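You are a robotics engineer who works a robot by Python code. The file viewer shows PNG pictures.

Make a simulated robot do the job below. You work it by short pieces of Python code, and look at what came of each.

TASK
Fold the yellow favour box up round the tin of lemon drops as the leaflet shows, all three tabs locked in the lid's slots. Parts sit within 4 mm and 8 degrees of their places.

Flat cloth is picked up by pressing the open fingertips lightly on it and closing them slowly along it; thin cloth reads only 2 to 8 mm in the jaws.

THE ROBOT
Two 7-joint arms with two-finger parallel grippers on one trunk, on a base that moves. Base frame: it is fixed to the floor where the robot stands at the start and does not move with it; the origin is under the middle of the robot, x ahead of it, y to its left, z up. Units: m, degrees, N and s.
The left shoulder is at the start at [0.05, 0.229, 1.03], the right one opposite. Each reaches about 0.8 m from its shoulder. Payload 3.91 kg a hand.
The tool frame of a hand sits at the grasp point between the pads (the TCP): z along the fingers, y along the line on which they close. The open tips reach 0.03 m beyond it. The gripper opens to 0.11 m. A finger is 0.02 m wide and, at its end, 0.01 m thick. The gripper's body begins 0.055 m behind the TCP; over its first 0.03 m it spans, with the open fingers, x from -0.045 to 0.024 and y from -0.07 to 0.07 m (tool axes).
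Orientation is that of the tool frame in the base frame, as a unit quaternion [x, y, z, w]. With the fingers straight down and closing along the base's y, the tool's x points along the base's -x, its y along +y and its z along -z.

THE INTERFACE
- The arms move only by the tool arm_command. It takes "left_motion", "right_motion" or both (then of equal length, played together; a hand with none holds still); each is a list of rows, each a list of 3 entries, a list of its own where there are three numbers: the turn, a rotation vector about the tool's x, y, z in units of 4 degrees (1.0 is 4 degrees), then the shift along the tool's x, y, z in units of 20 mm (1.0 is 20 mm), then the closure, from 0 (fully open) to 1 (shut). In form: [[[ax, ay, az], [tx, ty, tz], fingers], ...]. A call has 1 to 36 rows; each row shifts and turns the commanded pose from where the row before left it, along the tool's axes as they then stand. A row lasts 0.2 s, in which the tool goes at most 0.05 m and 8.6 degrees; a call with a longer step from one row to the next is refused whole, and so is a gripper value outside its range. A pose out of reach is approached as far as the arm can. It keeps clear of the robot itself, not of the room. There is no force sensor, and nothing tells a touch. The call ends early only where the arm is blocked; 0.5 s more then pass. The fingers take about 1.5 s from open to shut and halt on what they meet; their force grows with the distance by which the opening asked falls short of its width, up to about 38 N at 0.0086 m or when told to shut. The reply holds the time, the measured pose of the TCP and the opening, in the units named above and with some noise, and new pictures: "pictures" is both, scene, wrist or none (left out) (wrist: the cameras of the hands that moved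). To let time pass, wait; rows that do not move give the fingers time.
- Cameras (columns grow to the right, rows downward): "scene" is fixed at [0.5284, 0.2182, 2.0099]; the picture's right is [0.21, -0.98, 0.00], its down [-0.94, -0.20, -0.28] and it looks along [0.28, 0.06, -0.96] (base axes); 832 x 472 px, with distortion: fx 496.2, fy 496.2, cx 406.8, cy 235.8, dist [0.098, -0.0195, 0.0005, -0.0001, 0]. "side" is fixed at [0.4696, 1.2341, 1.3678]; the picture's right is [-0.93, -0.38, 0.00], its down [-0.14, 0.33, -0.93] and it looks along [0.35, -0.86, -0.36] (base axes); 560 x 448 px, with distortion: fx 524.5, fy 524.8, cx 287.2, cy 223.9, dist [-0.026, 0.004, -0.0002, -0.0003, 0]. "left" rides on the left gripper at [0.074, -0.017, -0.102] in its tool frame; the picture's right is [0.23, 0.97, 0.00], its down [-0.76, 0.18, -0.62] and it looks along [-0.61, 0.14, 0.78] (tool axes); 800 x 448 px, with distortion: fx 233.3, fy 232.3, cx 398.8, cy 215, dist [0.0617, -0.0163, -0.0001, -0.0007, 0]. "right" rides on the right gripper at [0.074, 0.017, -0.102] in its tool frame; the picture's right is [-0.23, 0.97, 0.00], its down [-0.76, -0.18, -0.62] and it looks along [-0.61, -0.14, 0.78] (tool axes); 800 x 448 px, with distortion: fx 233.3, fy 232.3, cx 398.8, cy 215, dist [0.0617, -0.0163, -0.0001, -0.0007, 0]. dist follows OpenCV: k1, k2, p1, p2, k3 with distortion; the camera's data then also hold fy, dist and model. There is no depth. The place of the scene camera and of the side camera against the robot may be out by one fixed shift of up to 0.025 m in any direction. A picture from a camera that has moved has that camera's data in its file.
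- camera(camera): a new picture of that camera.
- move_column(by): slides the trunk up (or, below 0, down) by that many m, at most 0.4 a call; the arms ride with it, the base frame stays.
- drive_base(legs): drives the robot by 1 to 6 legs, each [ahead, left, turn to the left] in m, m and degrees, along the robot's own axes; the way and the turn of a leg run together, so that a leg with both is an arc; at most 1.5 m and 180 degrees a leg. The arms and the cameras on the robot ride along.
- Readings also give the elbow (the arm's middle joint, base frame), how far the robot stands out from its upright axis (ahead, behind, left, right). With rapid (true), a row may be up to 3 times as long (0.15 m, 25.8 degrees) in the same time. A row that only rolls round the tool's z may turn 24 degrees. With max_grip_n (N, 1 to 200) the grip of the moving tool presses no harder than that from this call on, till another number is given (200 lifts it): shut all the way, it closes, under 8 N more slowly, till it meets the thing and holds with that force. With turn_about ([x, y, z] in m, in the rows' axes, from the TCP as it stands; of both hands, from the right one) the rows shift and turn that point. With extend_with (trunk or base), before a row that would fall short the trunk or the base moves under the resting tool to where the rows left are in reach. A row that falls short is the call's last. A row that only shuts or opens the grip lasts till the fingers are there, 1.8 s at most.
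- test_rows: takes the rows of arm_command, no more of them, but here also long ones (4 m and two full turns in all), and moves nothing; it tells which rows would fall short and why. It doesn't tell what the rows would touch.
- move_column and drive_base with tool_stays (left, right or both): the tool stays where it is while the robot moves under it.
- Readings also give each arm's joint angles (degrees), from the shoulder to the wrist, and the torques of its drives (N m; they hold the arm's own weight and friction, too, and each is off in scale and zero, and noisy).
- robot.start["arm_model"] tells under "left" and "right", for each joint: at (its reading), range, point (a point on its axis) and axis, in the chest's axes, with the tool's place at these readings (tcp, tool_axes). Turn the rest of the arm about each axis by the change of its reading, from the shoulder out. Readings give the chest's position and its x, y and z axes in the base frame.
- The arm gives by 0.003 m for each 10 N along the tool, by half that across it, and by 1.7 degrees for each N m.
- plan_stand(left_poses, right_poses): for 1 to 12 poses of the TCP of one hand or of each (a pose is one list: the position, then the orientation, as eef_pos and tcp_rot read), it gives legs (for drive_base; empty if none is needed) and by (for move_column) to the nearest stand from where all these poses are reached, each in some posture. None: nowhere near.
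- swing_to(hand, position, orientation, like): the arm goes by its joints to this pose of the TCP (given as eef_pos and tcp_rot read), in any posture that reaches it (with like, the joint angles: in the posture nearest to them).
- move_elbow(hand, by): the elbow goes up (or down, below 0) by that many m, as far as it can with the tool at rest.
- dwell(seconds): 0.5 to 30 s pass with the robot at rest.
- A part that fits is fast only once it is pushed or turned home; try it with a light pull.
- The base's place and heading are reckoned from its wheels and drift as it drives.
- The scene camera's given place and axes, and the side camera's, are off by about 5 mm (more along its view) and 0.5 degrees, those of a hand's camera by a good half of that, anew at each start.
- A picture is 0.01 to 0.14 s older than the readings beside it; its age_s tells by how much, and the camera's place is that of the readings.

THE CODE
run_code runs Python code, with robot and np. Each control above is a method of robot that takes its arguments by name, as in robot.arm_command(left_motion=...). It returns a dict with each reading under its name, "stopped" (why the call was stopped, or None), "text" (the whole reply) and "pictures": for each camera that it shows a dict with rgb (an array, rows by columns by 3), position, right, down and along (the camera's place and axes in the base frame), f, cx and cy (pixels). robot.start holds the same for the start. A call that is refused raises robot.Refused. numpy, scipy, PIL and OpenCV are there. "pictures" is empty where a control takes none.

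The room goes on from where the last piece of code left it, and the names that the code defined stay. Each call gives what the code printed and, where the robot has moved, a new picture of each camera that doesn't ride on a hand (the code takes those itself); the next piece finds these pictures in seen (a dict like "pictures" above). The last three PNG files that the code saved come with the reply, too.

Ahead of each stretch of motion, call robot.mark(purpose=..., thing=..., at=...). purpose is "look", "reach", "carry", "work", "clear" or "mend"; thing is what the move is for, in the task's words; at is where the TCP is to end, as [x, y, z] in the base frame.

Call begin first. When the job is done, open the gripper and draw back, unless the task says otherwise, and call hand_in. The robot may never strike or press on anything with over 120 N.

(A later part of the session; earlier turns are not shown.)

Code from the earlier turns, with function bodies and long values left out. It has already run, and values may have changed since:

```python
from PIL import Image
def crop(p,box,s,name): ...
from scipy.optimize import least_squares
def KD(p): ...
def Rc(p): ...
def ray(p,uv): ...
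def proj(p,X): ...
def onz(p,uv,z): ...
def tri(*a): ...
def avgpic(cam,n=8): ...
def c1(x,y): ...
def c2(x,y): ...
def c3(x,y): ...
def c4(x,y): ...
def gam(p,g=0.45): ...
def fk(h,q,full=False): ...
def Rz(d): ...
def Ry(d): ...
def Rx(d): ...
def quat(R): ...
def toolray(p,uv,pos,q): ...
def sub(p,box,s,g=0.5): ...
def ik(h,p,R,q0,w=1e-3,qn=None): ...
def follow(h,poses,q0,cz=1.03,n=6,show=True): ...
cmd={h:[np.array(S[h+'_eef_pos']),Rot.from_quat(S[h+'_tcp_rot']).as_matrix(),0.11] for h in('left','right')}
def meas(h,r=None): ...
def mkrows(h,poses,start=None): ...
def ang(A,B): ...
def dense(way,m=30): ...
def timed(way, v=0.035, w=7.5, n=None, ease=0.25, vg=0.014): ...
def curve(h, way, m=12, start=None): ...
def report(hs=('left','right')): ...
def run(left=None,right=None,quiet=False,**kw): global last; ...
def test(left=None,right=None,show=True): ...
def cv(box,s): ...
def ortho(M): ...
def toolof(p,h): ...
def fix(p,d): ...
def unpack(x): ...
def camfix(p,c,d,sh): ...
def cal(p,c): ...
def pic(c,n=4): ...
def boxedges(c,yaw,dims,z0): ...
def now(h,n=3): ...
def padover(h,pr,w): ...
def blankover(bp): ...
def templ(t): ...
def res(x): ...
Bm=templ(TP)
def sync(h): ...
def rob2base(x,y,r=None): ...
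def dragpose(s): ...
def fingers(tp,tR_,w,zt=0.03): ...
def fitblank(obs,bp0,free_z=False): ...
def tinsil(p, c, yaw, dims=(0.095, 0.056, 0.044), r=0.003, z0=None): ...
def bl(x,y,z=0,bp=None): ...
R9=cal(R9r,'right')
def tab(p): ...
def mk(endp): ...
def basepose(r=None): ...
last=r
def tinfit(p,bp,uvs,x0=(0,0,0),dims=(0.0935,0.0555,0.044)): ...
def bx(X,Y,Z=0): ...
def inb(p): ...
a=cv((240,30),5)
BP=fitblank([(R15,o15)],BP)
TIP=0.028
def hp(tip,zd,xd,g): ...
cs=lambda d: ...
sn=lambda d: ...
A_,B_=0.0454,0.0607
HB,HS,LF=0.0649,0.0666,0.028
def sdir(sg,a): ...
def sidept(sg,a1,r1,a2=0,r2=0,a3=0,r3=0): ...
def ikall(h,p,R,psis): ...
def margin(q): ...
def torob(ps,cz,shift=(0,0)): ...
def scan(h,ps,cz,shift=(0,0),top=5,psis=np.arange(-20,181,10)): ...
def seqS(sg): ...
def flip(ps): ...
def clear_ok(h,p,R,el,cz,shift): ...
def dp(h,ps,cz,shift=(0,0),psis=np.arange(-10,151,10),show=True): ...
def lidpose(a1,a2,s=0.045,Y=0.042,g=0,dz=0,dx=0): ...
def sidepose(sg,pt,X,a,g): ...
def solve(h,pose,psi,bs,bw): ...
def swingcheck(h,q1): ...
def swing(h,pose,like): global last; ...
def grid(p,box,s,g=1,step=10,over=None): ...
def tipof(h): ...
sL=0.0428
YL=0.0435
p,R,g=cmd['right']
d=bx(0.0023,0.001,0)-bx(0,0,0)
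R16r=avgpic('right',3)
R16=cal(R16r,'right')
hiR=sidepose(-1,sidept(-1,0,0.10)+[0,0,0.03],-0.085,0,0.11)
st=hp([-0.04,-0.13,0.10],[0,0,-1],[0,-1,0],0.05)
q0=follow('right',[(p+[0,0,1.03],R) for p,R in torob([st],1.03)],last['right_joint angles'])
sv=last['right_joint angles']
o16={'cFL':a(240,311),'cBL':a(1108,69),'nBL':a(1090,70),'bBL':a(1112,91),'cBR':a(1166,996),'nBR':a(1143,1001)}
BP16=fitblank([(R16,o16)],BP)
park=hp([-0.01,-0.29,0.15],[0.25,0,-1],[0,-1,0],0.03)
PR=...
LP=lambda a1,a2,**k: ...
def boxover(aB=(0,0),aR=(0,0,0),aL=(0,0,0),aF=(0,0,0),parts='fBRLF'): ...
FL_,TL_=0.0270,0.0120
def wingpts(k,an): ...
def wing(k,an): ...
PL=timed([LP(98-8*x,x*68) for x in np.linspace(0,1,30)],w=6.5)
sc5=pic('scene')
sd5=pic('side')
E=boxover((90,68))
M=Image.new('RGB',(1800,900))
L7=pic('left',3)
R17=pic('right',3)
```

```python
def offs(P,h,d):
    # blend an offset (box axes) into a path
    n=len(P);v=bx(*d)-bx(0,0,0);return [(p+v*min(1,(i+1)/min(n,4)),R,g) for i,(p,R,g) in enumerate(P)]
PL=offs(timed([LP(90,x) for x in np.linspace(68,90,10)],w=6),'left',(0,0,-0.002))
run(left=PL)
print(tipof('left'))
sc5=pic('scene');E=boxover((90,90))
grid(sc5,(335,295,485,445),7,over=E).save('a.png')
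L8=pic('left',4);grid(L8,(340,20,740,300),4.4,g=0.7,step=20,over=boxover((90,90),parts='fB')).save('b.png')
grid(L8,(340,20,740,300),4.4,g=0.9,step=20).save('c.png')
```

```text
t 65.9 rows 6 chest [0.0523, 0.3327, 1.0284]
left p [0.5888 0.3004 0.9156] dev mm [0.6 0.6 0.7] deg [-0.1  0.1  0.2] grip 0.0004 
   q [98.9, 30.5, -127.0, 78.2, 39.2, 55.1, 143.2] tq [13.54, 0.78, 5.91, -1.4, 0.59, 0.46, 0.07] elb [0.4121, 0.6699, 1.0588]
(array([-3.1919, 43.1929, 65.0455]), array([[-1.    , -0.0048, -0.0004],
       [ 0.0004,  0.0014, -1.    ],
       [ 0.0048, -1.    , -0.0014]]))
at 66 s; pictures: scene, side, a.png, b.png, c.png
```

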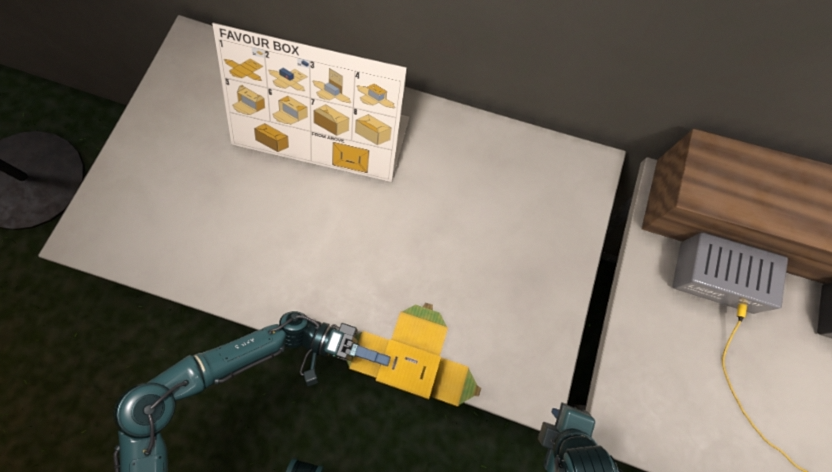

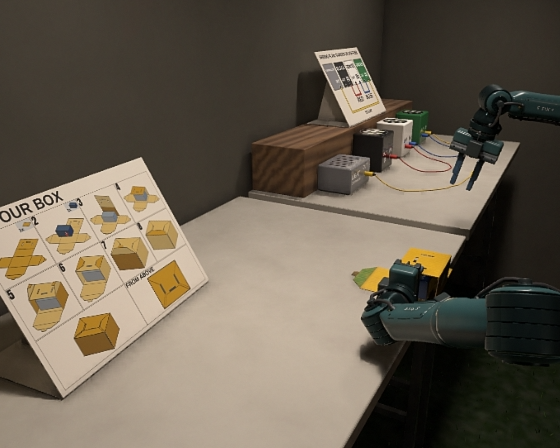

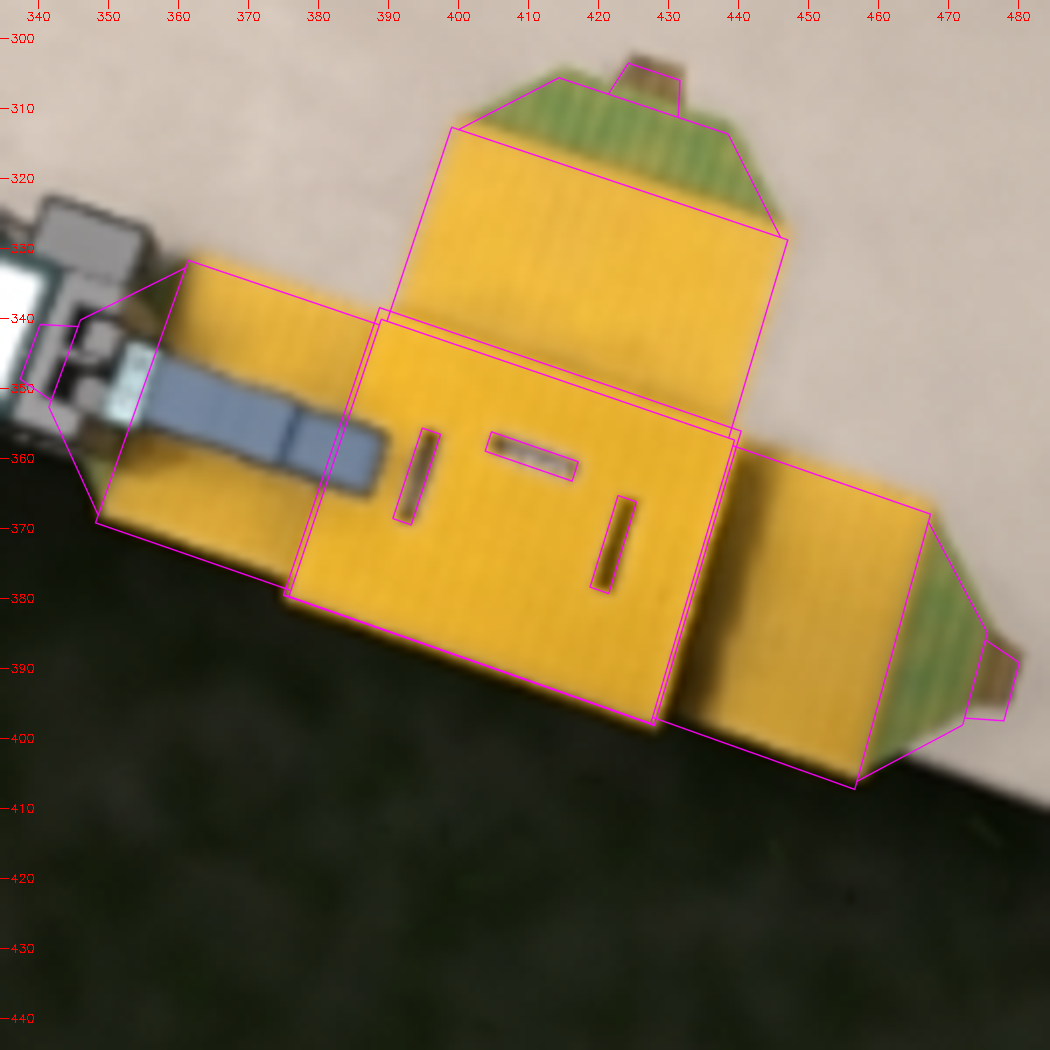

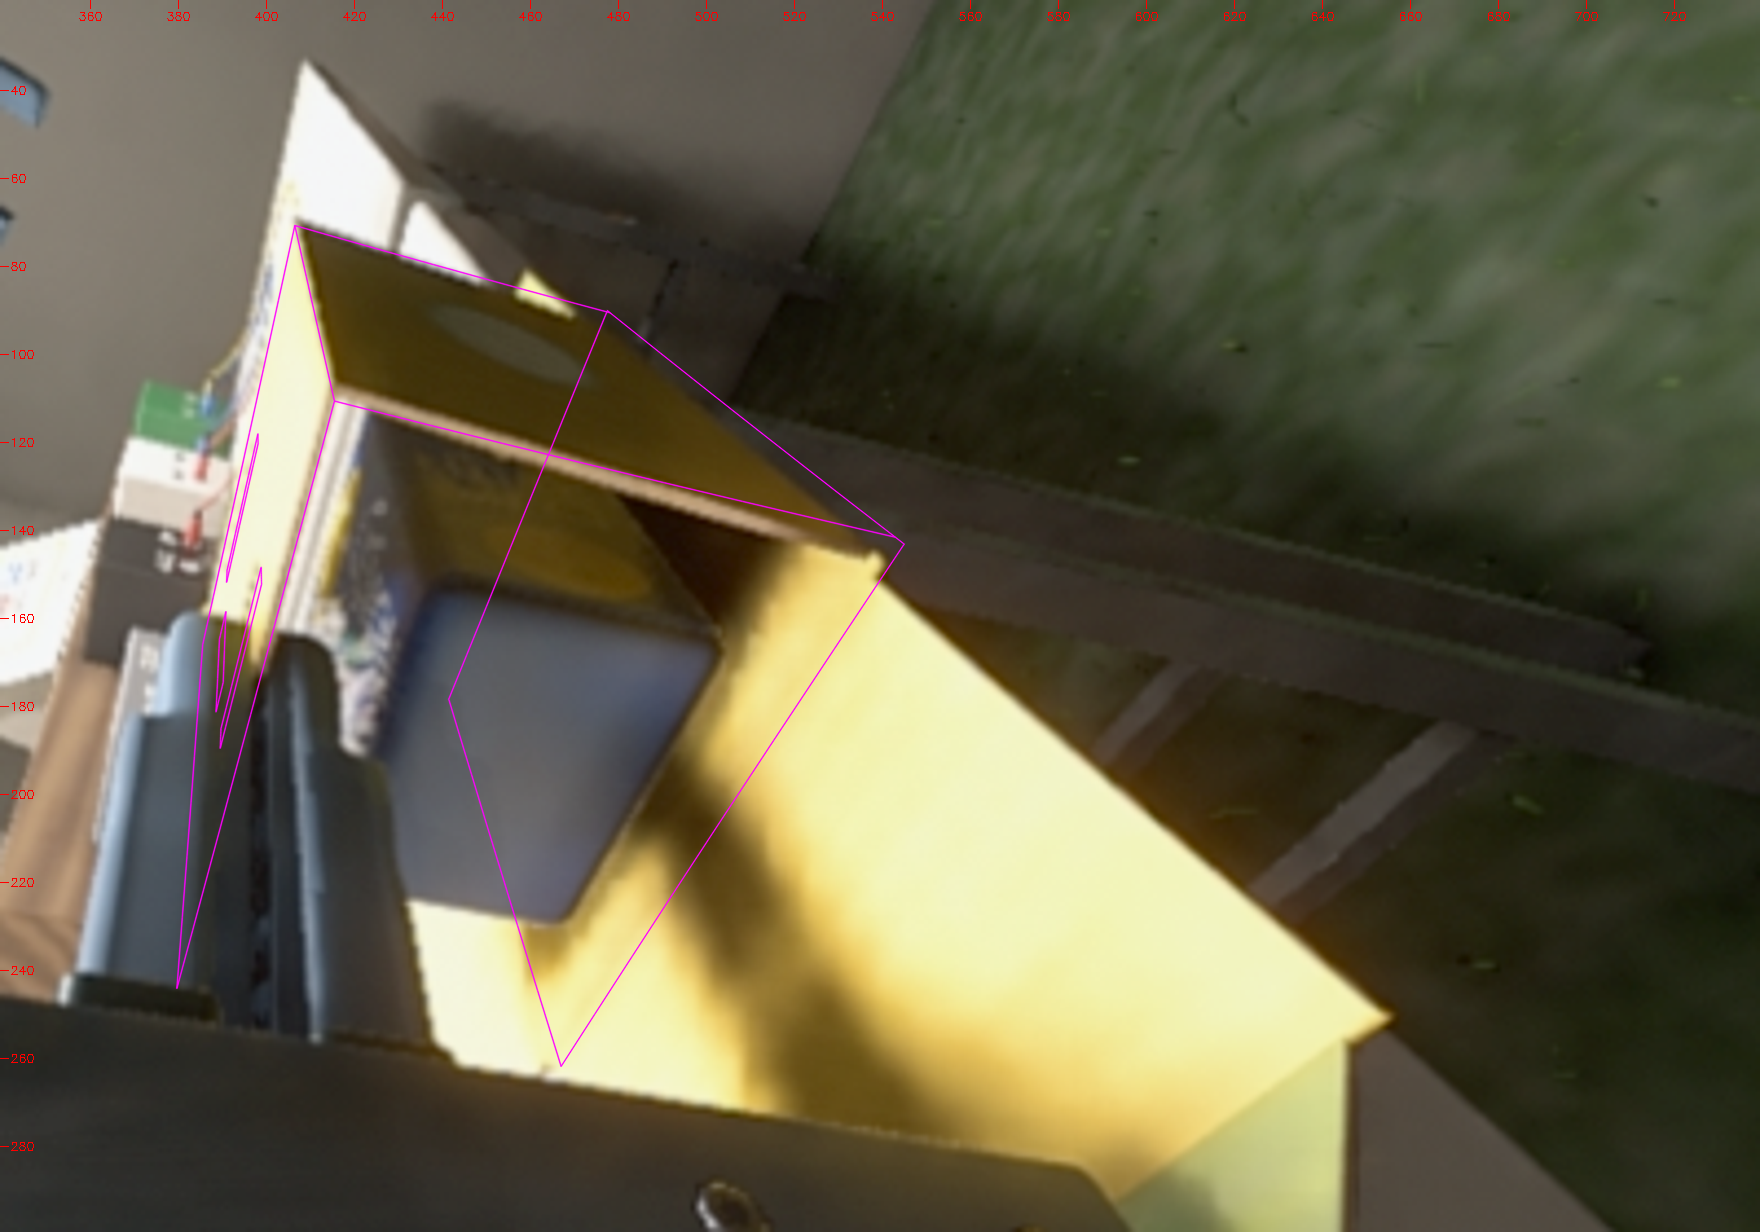

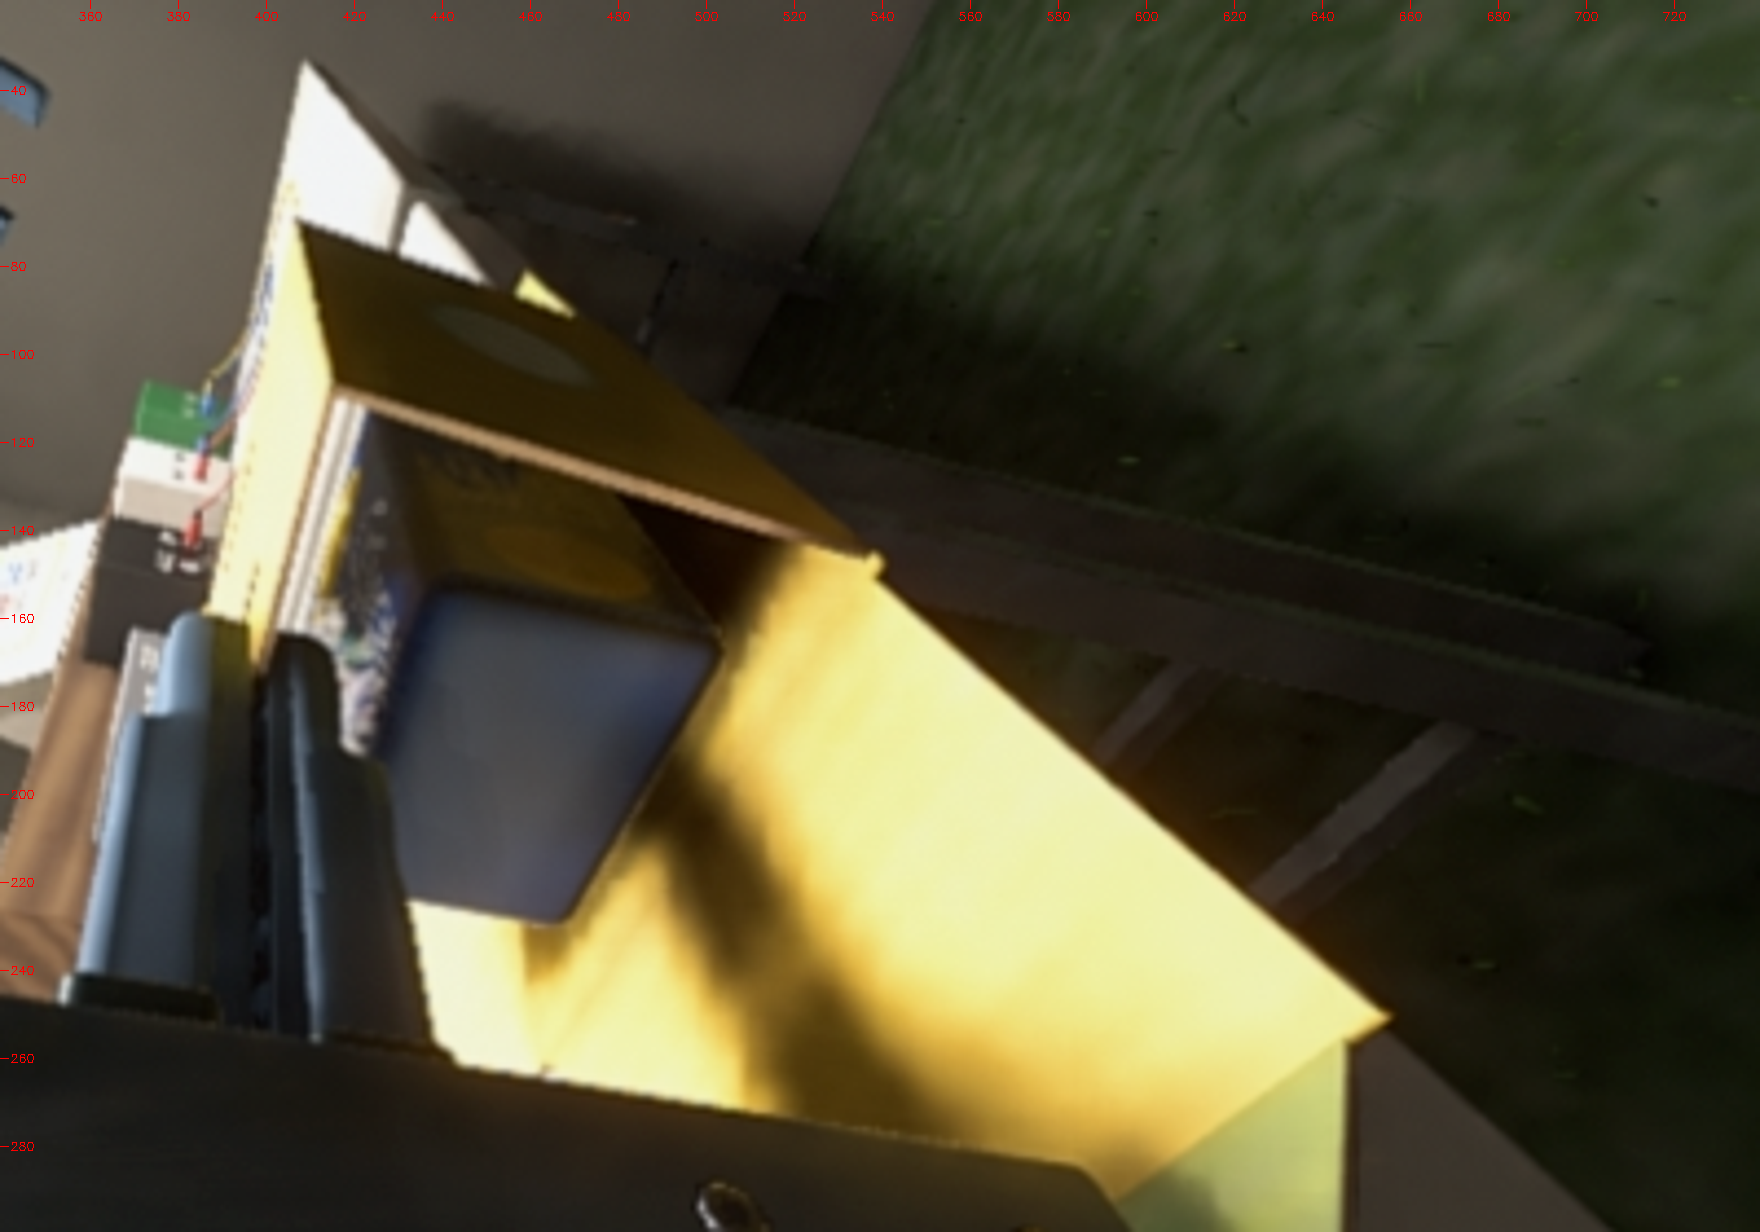

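```python
ST=dict(x=0,y=0,z=0,yaw=0,pitch=0,roll=0,b1=90,b2=90,R1=0,R2=0,R3=0,L1=0,L2=0,L3=0,F1=0,F2=0,F3=0)
def model(st):
    D={}
    for sx,nx in((1,'f'),(-1,'b')):
        for sy,ny in((1,'l'),(-1,'r')): D['c'+nx+ny]=np.array([sx*A_,sy*B_,0])
    h=np.array([-A_,0,0]);d1=np.array([-cs(st['b1']),0,sn(st['b1'])]);a=st['b1']+st['b2'];d2=np.array([-cs(a),0,sn(a)]);t=h+HB*d1;Y=np.array([0,1,0.])
    for sy,ny in((1,'l'),(-1,'r')):
        D['Bh'+ny]=h+sy*.0587*Y;D['Bt'+ny]=t+sy*.0587*Y;D['Be'+ny]=t+.0891*d2+sy*.0587*Y
        for n,s,y in(('o0',.0312,.0345),('o1',.0591,.0345),('i0',.0312,.0286),('i1',.0591,.0286),('f0',.0587,.014),('f1',.0647,.014),('m',.04515,.03155)): D['S'+n+ny]=t+s*d2+sy*y*Y
    D['Sf']=t+.0617*d2
    for k in 'RLF':
        for n,v in wingpts(k,[st[k+i] for i in '123']).items(): D[k+n]=v
    R=Rz(st['yaw'])@Ry(st['pitch'])@Rx(st['roll']);o=np.array([st['x'],st['y'],st['z']])/1000
    return {k:bx(*(o+R@v)) for k,v in D.items()}
def mover(st,parts='fBRLF'):
    D=model(st);L=[]
    if 'f' in parts: L+=['cfl cfr cbr cbl cfl']
    if 'B' in parts: L+=['Bhl Btl Bel Ber Btr Bhr','Btl Btr','So0l So1l Si1l Si0l So0l','So0r So1r Si1r Si0r So0r','Sf0l Sf1l Sf1r Sf0r Sf0l']
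    for k in 'RLF':
        if k in parts: L+=[' '.join(k+n for n in s.split()) for s in('h+ w+ r+ f+ b+ t+ t- b- f- r- w- h-','r+ r-','b+ b-')]
    return [[D[n] for n in s.split()] for s in L]
def fit(obs,free,st=None,prior={}):
    st=dict(st or ST)
    def f(x):
        s_=dict(st,**dict(zip(free,x)));D=model(s_)
        return np.concatenate([(proj(p,[D[k] for k in o])-np.array(list(o.values()))).ravel() for p,o in obs]+[[(s_[k]-m)/sd*0.7] for k,(m,sd) in prior.items()])
    s=least_squares(f,[st[k] for k in free]);sd=np.sqrt(np.diag(np.linalg.pinv(s.jac.T@s.jac)))*0.7
    print('rms',np.sqrt(np.mean(s.fun**2)).round(2),' '.join(f'{k}={v:.1f}±{e:.1f}' for k,v,e in zip(free,s.x,sd)));return dict(st,**dict(zip(free,s.x)))
a=cv((340,20),4.4)
oL8={'Btl':a(338,388),'Btr':a(299,221),'cbl':a(880,553),'Lw-':a(1392,1016),'Lr-':a(1345,1043),'cfl':a(545,1069),'Rw-':a(526,270)}
b=cv((335,295),7)
oS={'Fw+':b(454,117),'Fw-':b(791,230),'Ft+':b(633,53),'Ft-':b(685,68),'Rw+':b(933,502),'Rw-':b(859,779),'Rt+':b(1024,652),'Rt-':b(1007,707),'Btl':b(284,601),'Btr':b(656,731),'Sml':b(415,480),'Smr':b(614,546),'Sf':b(531,459),'Lw+':b(193,252)}
s1=fit([(L8,oL8)],['x','y','z','yaw','pitch','b1'])
s2=fit([(sc5,oS)],['x','y','yaw','b1'],dict(ST,b2=93))
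```

```text
rms 0.89 x=2.4±0.2 y=-0.8±0.2 z=0.8±0.3 yaw=-0.1±0.1 pitch=-0.8±0.4 b1=87.8±0.4
rms 0.17 x=3.4±0.6 y=-0.7±0.4 yaw=0.1±0.2 b1=85.9±0.8
at 66 s; pictures: none, as the robot has not moved
```

```python
BP[:3]=bx(0.0028,-0.0007,0)
for tipp,aa,ps in [((0,-0.27,0.14),0,35),((0,-0.27,0.14),30,35),((-0.02,-0.24,0.12),20,35)]:
    hiR=sidepose(-1,np.array([0,tipp[1],tipp[2]]),tipp[0],aa,0.03);q1=solve('right',hiR,ps,0,0);print(q1.round());swingcheck('right',q1)
    seq=[sidepose(-1,sidept(-1,0,0.07)+[0,0,0.03],-0.05,0,0.03),sidepose(-1,sidept(-1,0,0.05),-0.052,0,0.03)]+[sidepose(-1,sidept(-1,x,0.05),-0.033,x,0) for x in (0,45,90)]+[sidepose(-1,sidept(-1,90,HS,0,LF,x,0.014),0.012,90+x,0) for x in (0,60,120,180)]
    if aa==0: follow('right',[(p+[0,0,1.03],R) for p,R in torob(seq,1.03)],q1,n=3)
```

```text
[ 12.  37.   4. 131.  14. -51. 117.]
0.0 tip [-13, -289, 149] wrist [-67, -291, 362] elbow [-339, -410, 317]
0.12 tip [-4, -131, 128] wrist [-59, -228, 317] elbow [-302, -402, 280]
0.25 tip [-28, -5, 154] wrist [-67, -182, 279] elbow [-275, -394, 233]
0.38 tip [-52, 59, 216] wrist [-84, -156, 250] elbow [-262, -388, 178]
0.5 tip [-51, 56, 282] wrist [-104, -150, 227] elbow [-263, -382, 120]
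0.62 tip [-23, -2, 316] wrist [-125, -163, 207] elbow [-281, -377, 63]
0.75 tip [11, -91, 298] wrist [-149, -192, 185] elbow [-314, -372, 11]
0.88 tip [25, -186, 232] wrist [-179, -230, 162] elbow [-362, -369, -32]
1.0 tip [2, -270, 138] wrist [-218, -270, 138] elbow [-421, -365, -62]
[ -6.   9. -16. 135. -26. -41. 118.] err 0.0 0.0 elbow [ 0.04 -0.27  0.72]
[-10.   4. -18. 130. -33. -34. 120.] err 0.0 0.0 elbow [ 0.02 -0.25  0.72]
[ -6.   5. -17. 127. -32. -35. 120.] err 0.0 0.0 elbow [ 0.04 -0.25  0.72]
[  5.  17. -29. 130. -36. -52.  89.] err 0.0 0.0 elbow [ 0.09 -0.31  0.73]
[ 18.  22. -44. 129. -39. -65.  54.] err 0.0 0.0 elbow [ 0.15 -0.33  0.76]
[ 30.  19. -40. 125. -27. -69.  47.] err 0.0 0.0 elbow [ 0.21 -0.32  0.78]
[ 45.  29. -58. 124. -26. -78.   5.] err 0.0 0.0 elbow [ 0.25 -0.36  0.84]
[ 59.  35. -75. 123. -22. -83. -40.] err 0.0 0.0 elbow [ 0.28 -0.39  0.9 ]
[ 74.  39. -93. 123. -18. -86. -86.] err 0.0 0.0 elbow [ 0.29 -0.41  0.96]
[ 12.  37.   4. 131.  14. -51.  87.]
0.0 tip [-13, -289, 149] wrist [-67, -291, 362] elbow [-339, -410, 317]
0.12 tip [-4, -131, 128] wrist [-59, -228, 317] elbow [-302, -402, 280]
0.25 tip [-28, -5, 154] wrist [-67, -182, 279] elbow [-275, -394, 233]
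0.38 tip [-52, 59, 216] wrist [-84, -156, 250] elbow [-262, -388, 178]
0.5 tip [-51, 56, 282] wrist [-104, -150, 227] elbow [-263, -382, 120]
0.62 tip [-23, -2, 316] wrist [-125, -163, 207] elbow [-281, -377, 63]
0.75 tip [11, -91, 298] wrist [-149, -192, 185] elbow [-314, -372, 11]
0.88 tip [25, -186, 232] wrist [-179, -230, 162] elbow [-362, -369, -32]
1.0 tip [2, -270, 138] wrist [-218, -270, 138] elbow [-421, -365, -62]
[  8.  34.  -0. 136.   5. -52. 101.]
0.0 tip [-13, -289, 149] wrist [-67, -291, 362] elbow [-339, -410, 317]
0.12 tip [-5, -131, 118] wrist [-59, -224, 310] elbow [-300, -401, 278]
0.25 tip [-34, -1, 132] wrist [-69, -173, 264] elbow [-272, -392, 229]
0.38 tip [-64, 71, 186] wrist [-90, -143, 230] elbow [-259, -384, 171]
0.5 tip [-68, 78, 249] wrist [-114, -133, 204] elbow [-262, -377, 110]
0.62 tip [-45, 28, 285] wrist [-139, -142, 183] elbow [-283, -370, 49]
0.75 tip [-11, -57, 272] wrist [-166, -168, 162] elbow [-320, -364, -4]
0.88 tip [5, -152, 210] wrist [-198, -202, 140] elbow [-373, -359, -47]
1.0 tip [-18, -240, 118] wrist [-238, -240, 118] elbow [-438, -354, -75]
at 66 s; pictures: none, as the robot has not moved
```

```python
hiR=sidepose(-1,np.array([0,-0.26,0.135]),0.0,15,0.03);q1=solve('right',hiR,35,0,0)
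robot.mark(purpose="reach",thing="favour box: right side wall, by its overhanging edge",at=sidepose(-1,sidept(-1,0,0.052),-0.034,0,0)[0].tolist())
swing('right',hiR,q1)
preR=sidepose(-1,sidept(-1,0,0.052),-0.053,0,0.02)
PR=timed(curve('right',[sidepose(-1,sidept(-1,0,0.11)+[0,0,0.055],-0.047,5,0.024),sidepose(-1,sidept(-1,0,0.065)+[0,0,0.012],-0.055,0,0.02),preR]),v=0.035)
test(right=PR)
seq=[sidepose(-1,sidept(-1,x,0.05),-0.033,x,0) for x in range(0,91,15)]+[sidepose(-1,sidept(-1,90,HS,0,LF,x,0.014),0.012,90+x,0) for x in range(0,181,15)]
test(right=PR+seq)
```

```text
t 69.5 None
right p [ 0.5313 -0.0283  0.987 ] dev mm [-0.2  0.   0. ] deg [-0.2 -0.2  0. ] grip 0.0303 
   q [67.6, 79.7, -76.0, 131.2, -11.4, -51.3, 169.5] tq [7.01, 3.5, 5.23, 2.48, -0.68, -0.18, 0.09] elb [0.1177, -0.2096, 1.0083]
true dev [-0.9671 -1.1719 -2.2281]
every row is in reach
every row is in reach
at 70 s; pictures: scene, side
```

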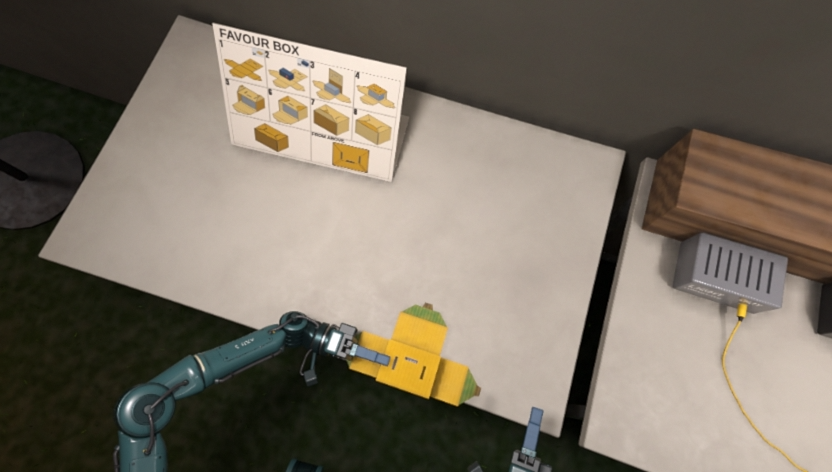

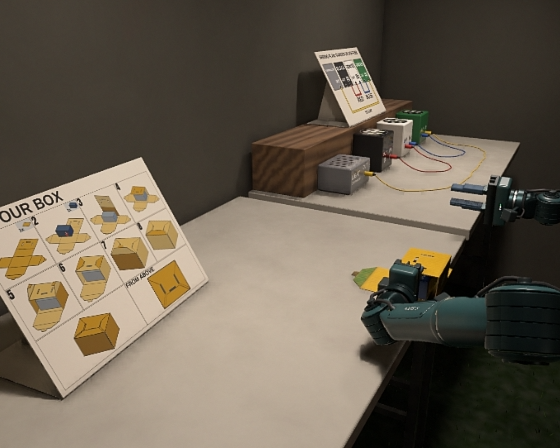

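```python
p,R,g=cmd['left'];d=bx(0.0035,0,-0.0005)-bx(0,0,0)
PL=timed(curve('left',[(p+d,R,g)]),v=0.001)
run(left=PL,right=PR)
print(tipof('left')[0],tipof('right')[0])
R18=pic('right',4);L9=pic('left',4)
grid(R18,(200,0,600,290),4.4,g=0.7,step=20,over=mover(ST,'fBR')).save('a.png')
grid(L9,(340,20,740,300),4.4,g=0.8,step=20,over=mover(ST,'fBL')).save('b.png')
```

```text
t 71.9 rows 9 chest [0.0535, 0.3327, 1.0303]
left p [0.5911 0.3003 0.9152] dev mm [-0.6  0.9  0.8] deg [-0.1  0.3  0.1] grip 0.0004 
   q [98.3, 29.9, -127.0, 76.9, 39.2, 55.8, 143.5] tq [12.3, -1.06, 5.15, -1.24, 0.2, 0.21, -0.05] elb [0.4138, 0.6657, 1.0594]
right p [0.4937 0.124  0.8503] dev mm [-0.2  0.3 -1.7] deg [ 0.2  0.  -0.2] grip 0.0213 
   q [21.2, 43.9, -57.9, 130.5, -44.7, -68.5, 169.8] tq [7.3, 3.37, 3.85, 6.51, -0.68, 0.11, 0.05] elb [0.1529, -0.1114, 0.8196]
[-2.5481 44.0424 64.7323] [ -55.0367 -111.2597   -3.4194]
at 72 s; pictures: scene, side, a.png, b.png
```

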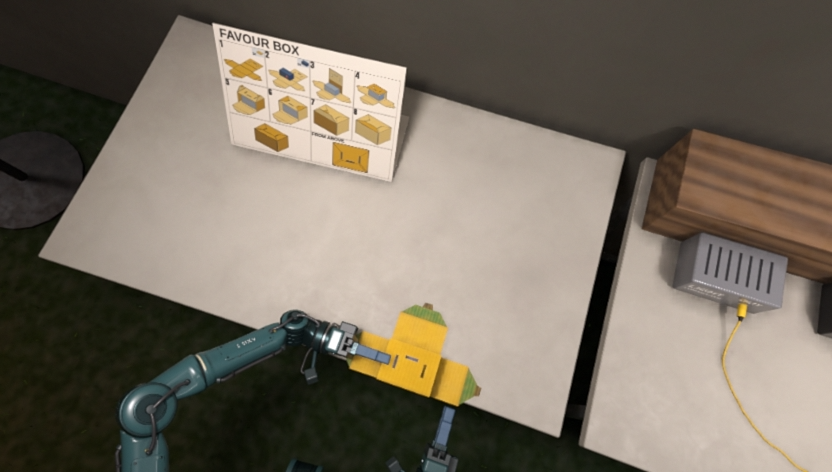

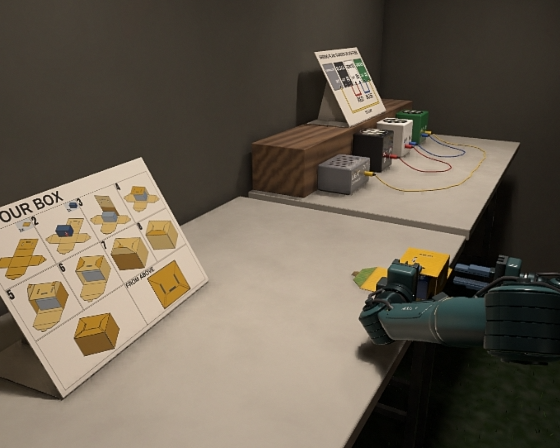

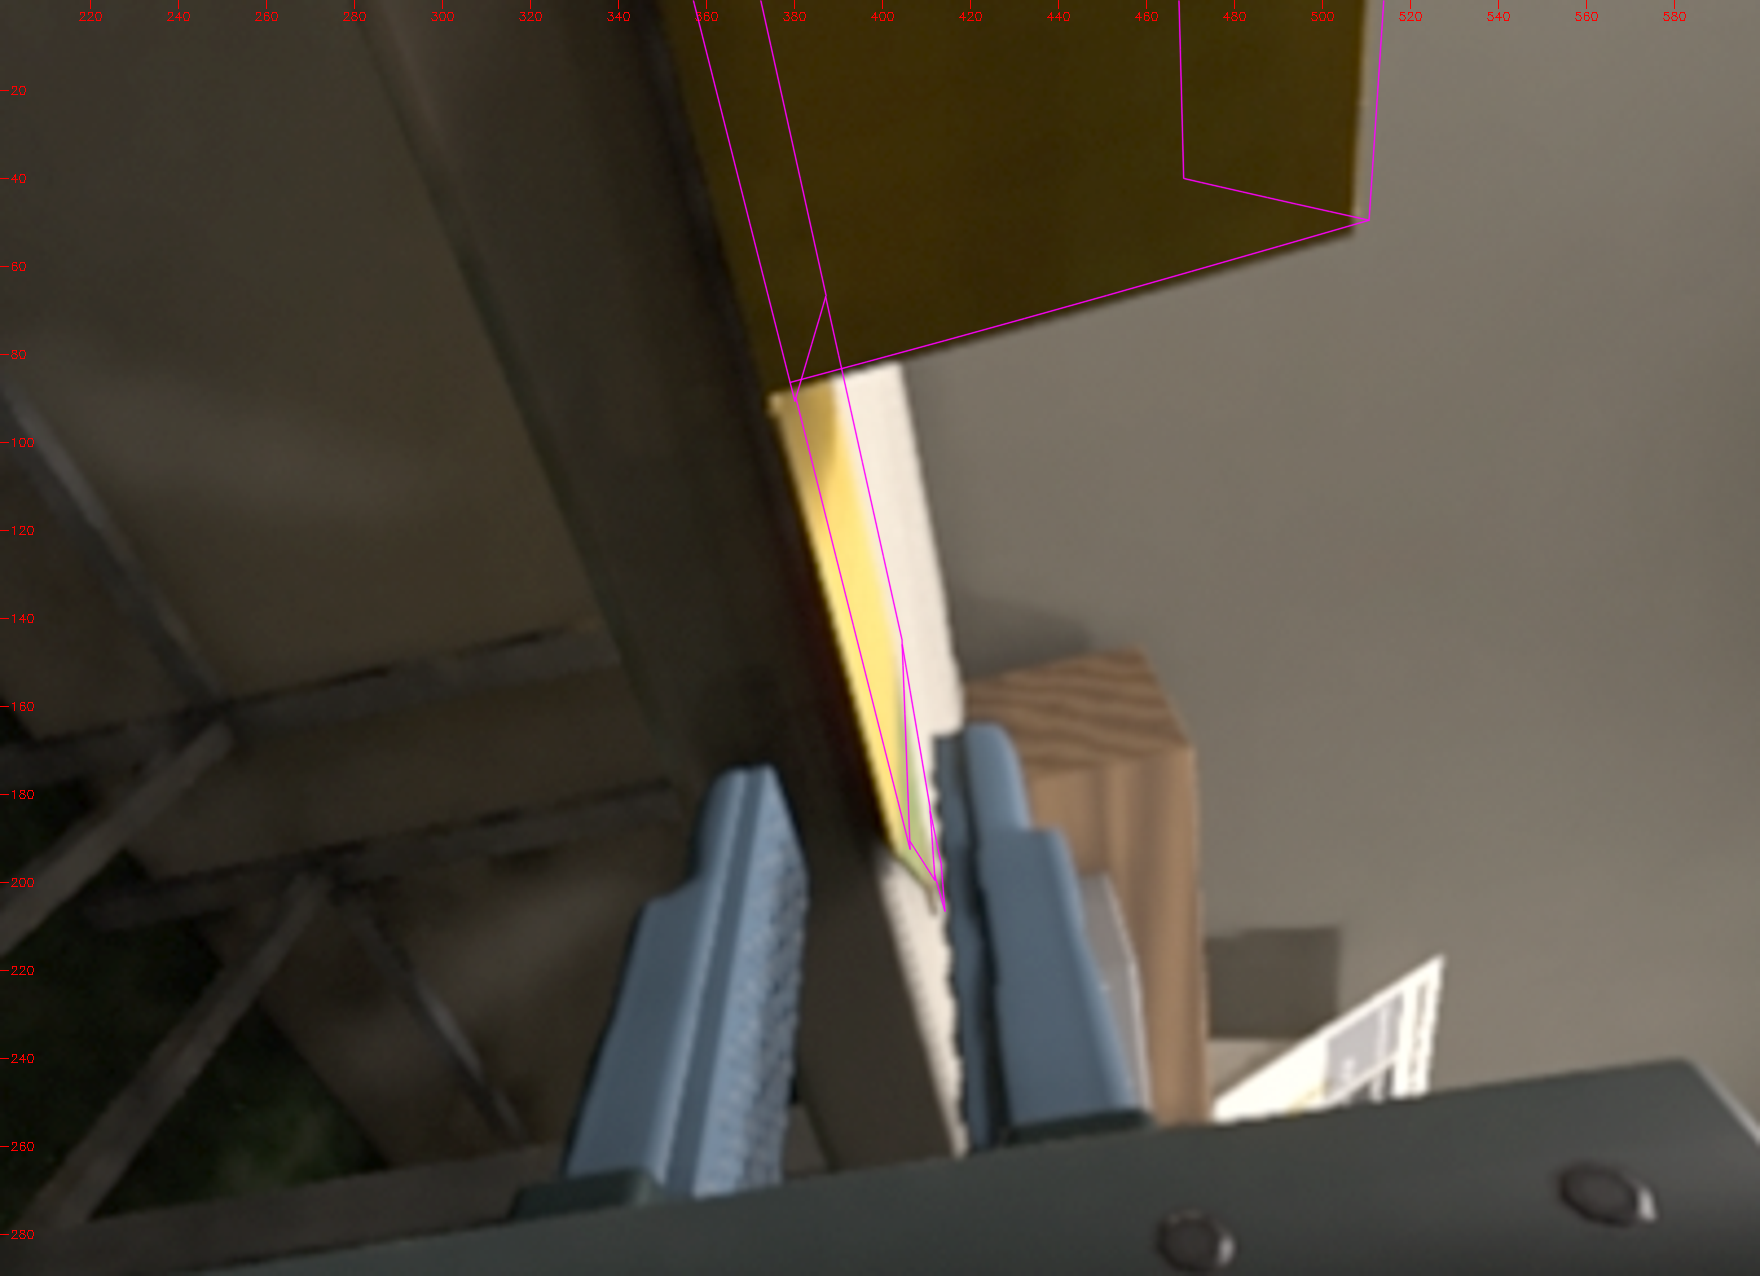

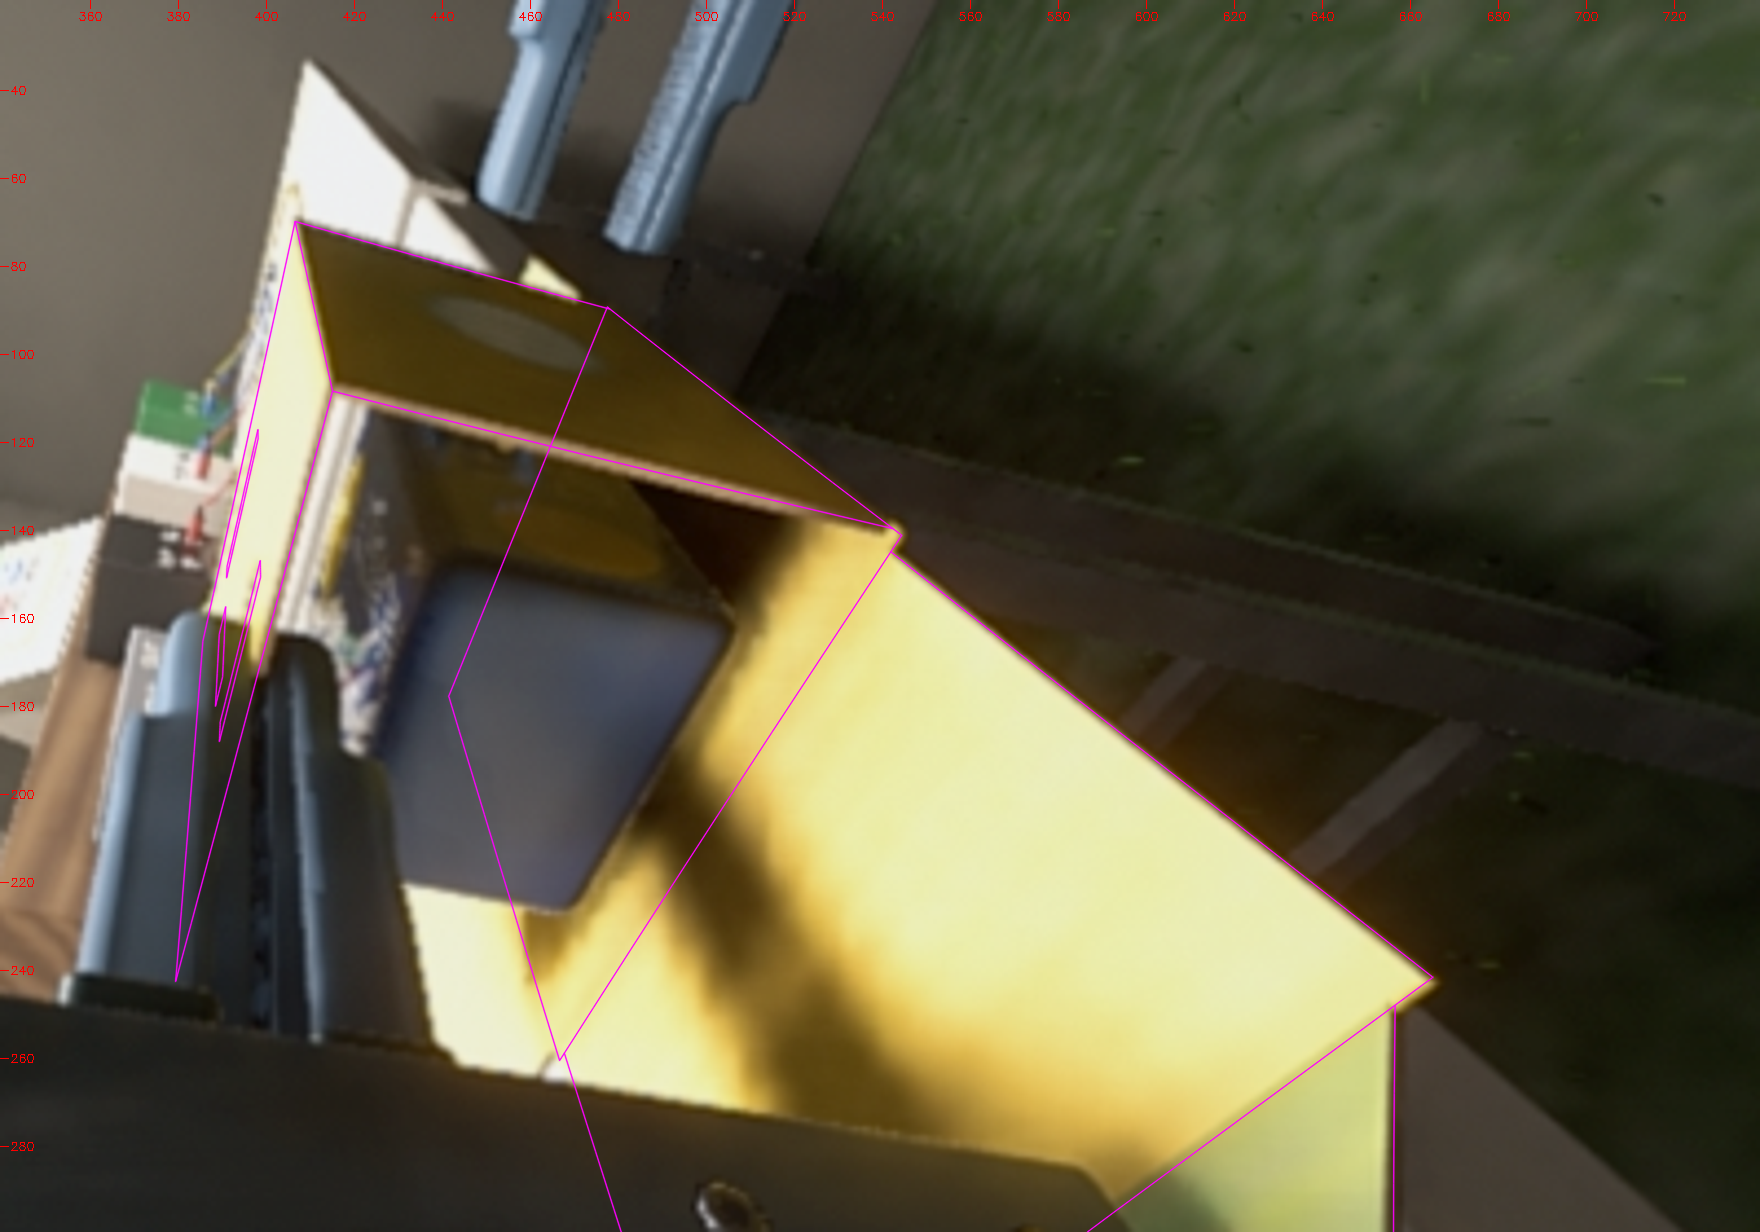

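```python
a=cv((340,20),4.4)
print('edge',inb(onz(L9,a(1422,1014),BP[2]-0.001))*1000,inb(onz(L9,a(1665,1228),BP[2]-0.001))*1000,'corner',inb(onz(L9,a(1440,984),BP[2]-0.0))*1000)
a9=cv((240,0),5)
for uv in[(1140,1073),(575,1168),(806,1255),(953,1237),(836,1296),(945,1280),(1133,607)]: print(np.round(Rz(12.94)@(onz(R9,a9(*uv),0.851)-[0.9968,0.0858,0])*1000,1))
def nrm(sg,a): return np.array([0,-sg*sn(a),cs(a)])
def wallpush(sg,th,r,X,g,gap=None):
    # the outer finger's pad lies on the wall's outer face
    return sidepose(sg,sidept(sg,th,r)+nrm(sg,th)*(g/2-0.0007 if gap is None else gap),X,th,g)
P=timed(curve('right',[wallpush(-1,0,0.054,-0.0345,0.012,gap=0.001)]),v=0.008)
P+=timed([P[-1]]+[wallpush(-1,x,0.054,-0.0345+0.012*np.clip((x-25)/30,0,1),0.006) for x in np.linspace(3,60,20)],w=6.5)
test(right=P)
robot.mark(purpose="work",thing="favour box: fold the right wall up",at=P[-1][0].tolist())
run(right=P)
print(tipof('right')[0],inb(P[-1][0]+TIP*P[-1][1][:,2])*1000)
R19=pic('right',4);L10=pic('left',4);st=dict(ST,R1=60)
grid(R19,(200,0,600,290),4.4,g=0.7,step=20,over=mover(st,'fBR')).save('a.png')
grid(L10,(320,0,560,240),6,g=0.8,step=20,over=mover(st,'BR')).save('b.png')
```

```text
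edge [-41.1899 128.0728  -1.    ] [-40.817  142.4012  -1.    ] corner [-43.4419 127.8929   0.    ]
[  44.7 -129.1  851. ]
[ -43.1 -128.3  851. ]
[ -12.  -156.1  851. ]
[  12.8 -157.3  851. ]
[  -9.2 -167.3  851. ]
[   9.9 -167.5  851. ]
[ 47.1 -61.7 851. ]
every row is in reach
t 75.6 rows 17 chest [0.0543, 0.3319, 1.0309]
right p [0.5262 0.148  0.8994] dev mm [-0.9  0.6 -0.5] deg [-0.  -0.2 -0.3] grip 0.0058 
   q [33.3, 38.2, -59.1, 129.3, -34.7, -73.6, 102.5] tq [8.98, 0.91, 4.02, 6.1, -0.81, 0.32, 0.06] elb [0.2084, -0.0921, 0.8236]
[-24.6825 -86.1068  46.445 ] [-22.5    -85.7081  47.9154]
at 76 s; pictures: scene, side, a.png, b.png
```

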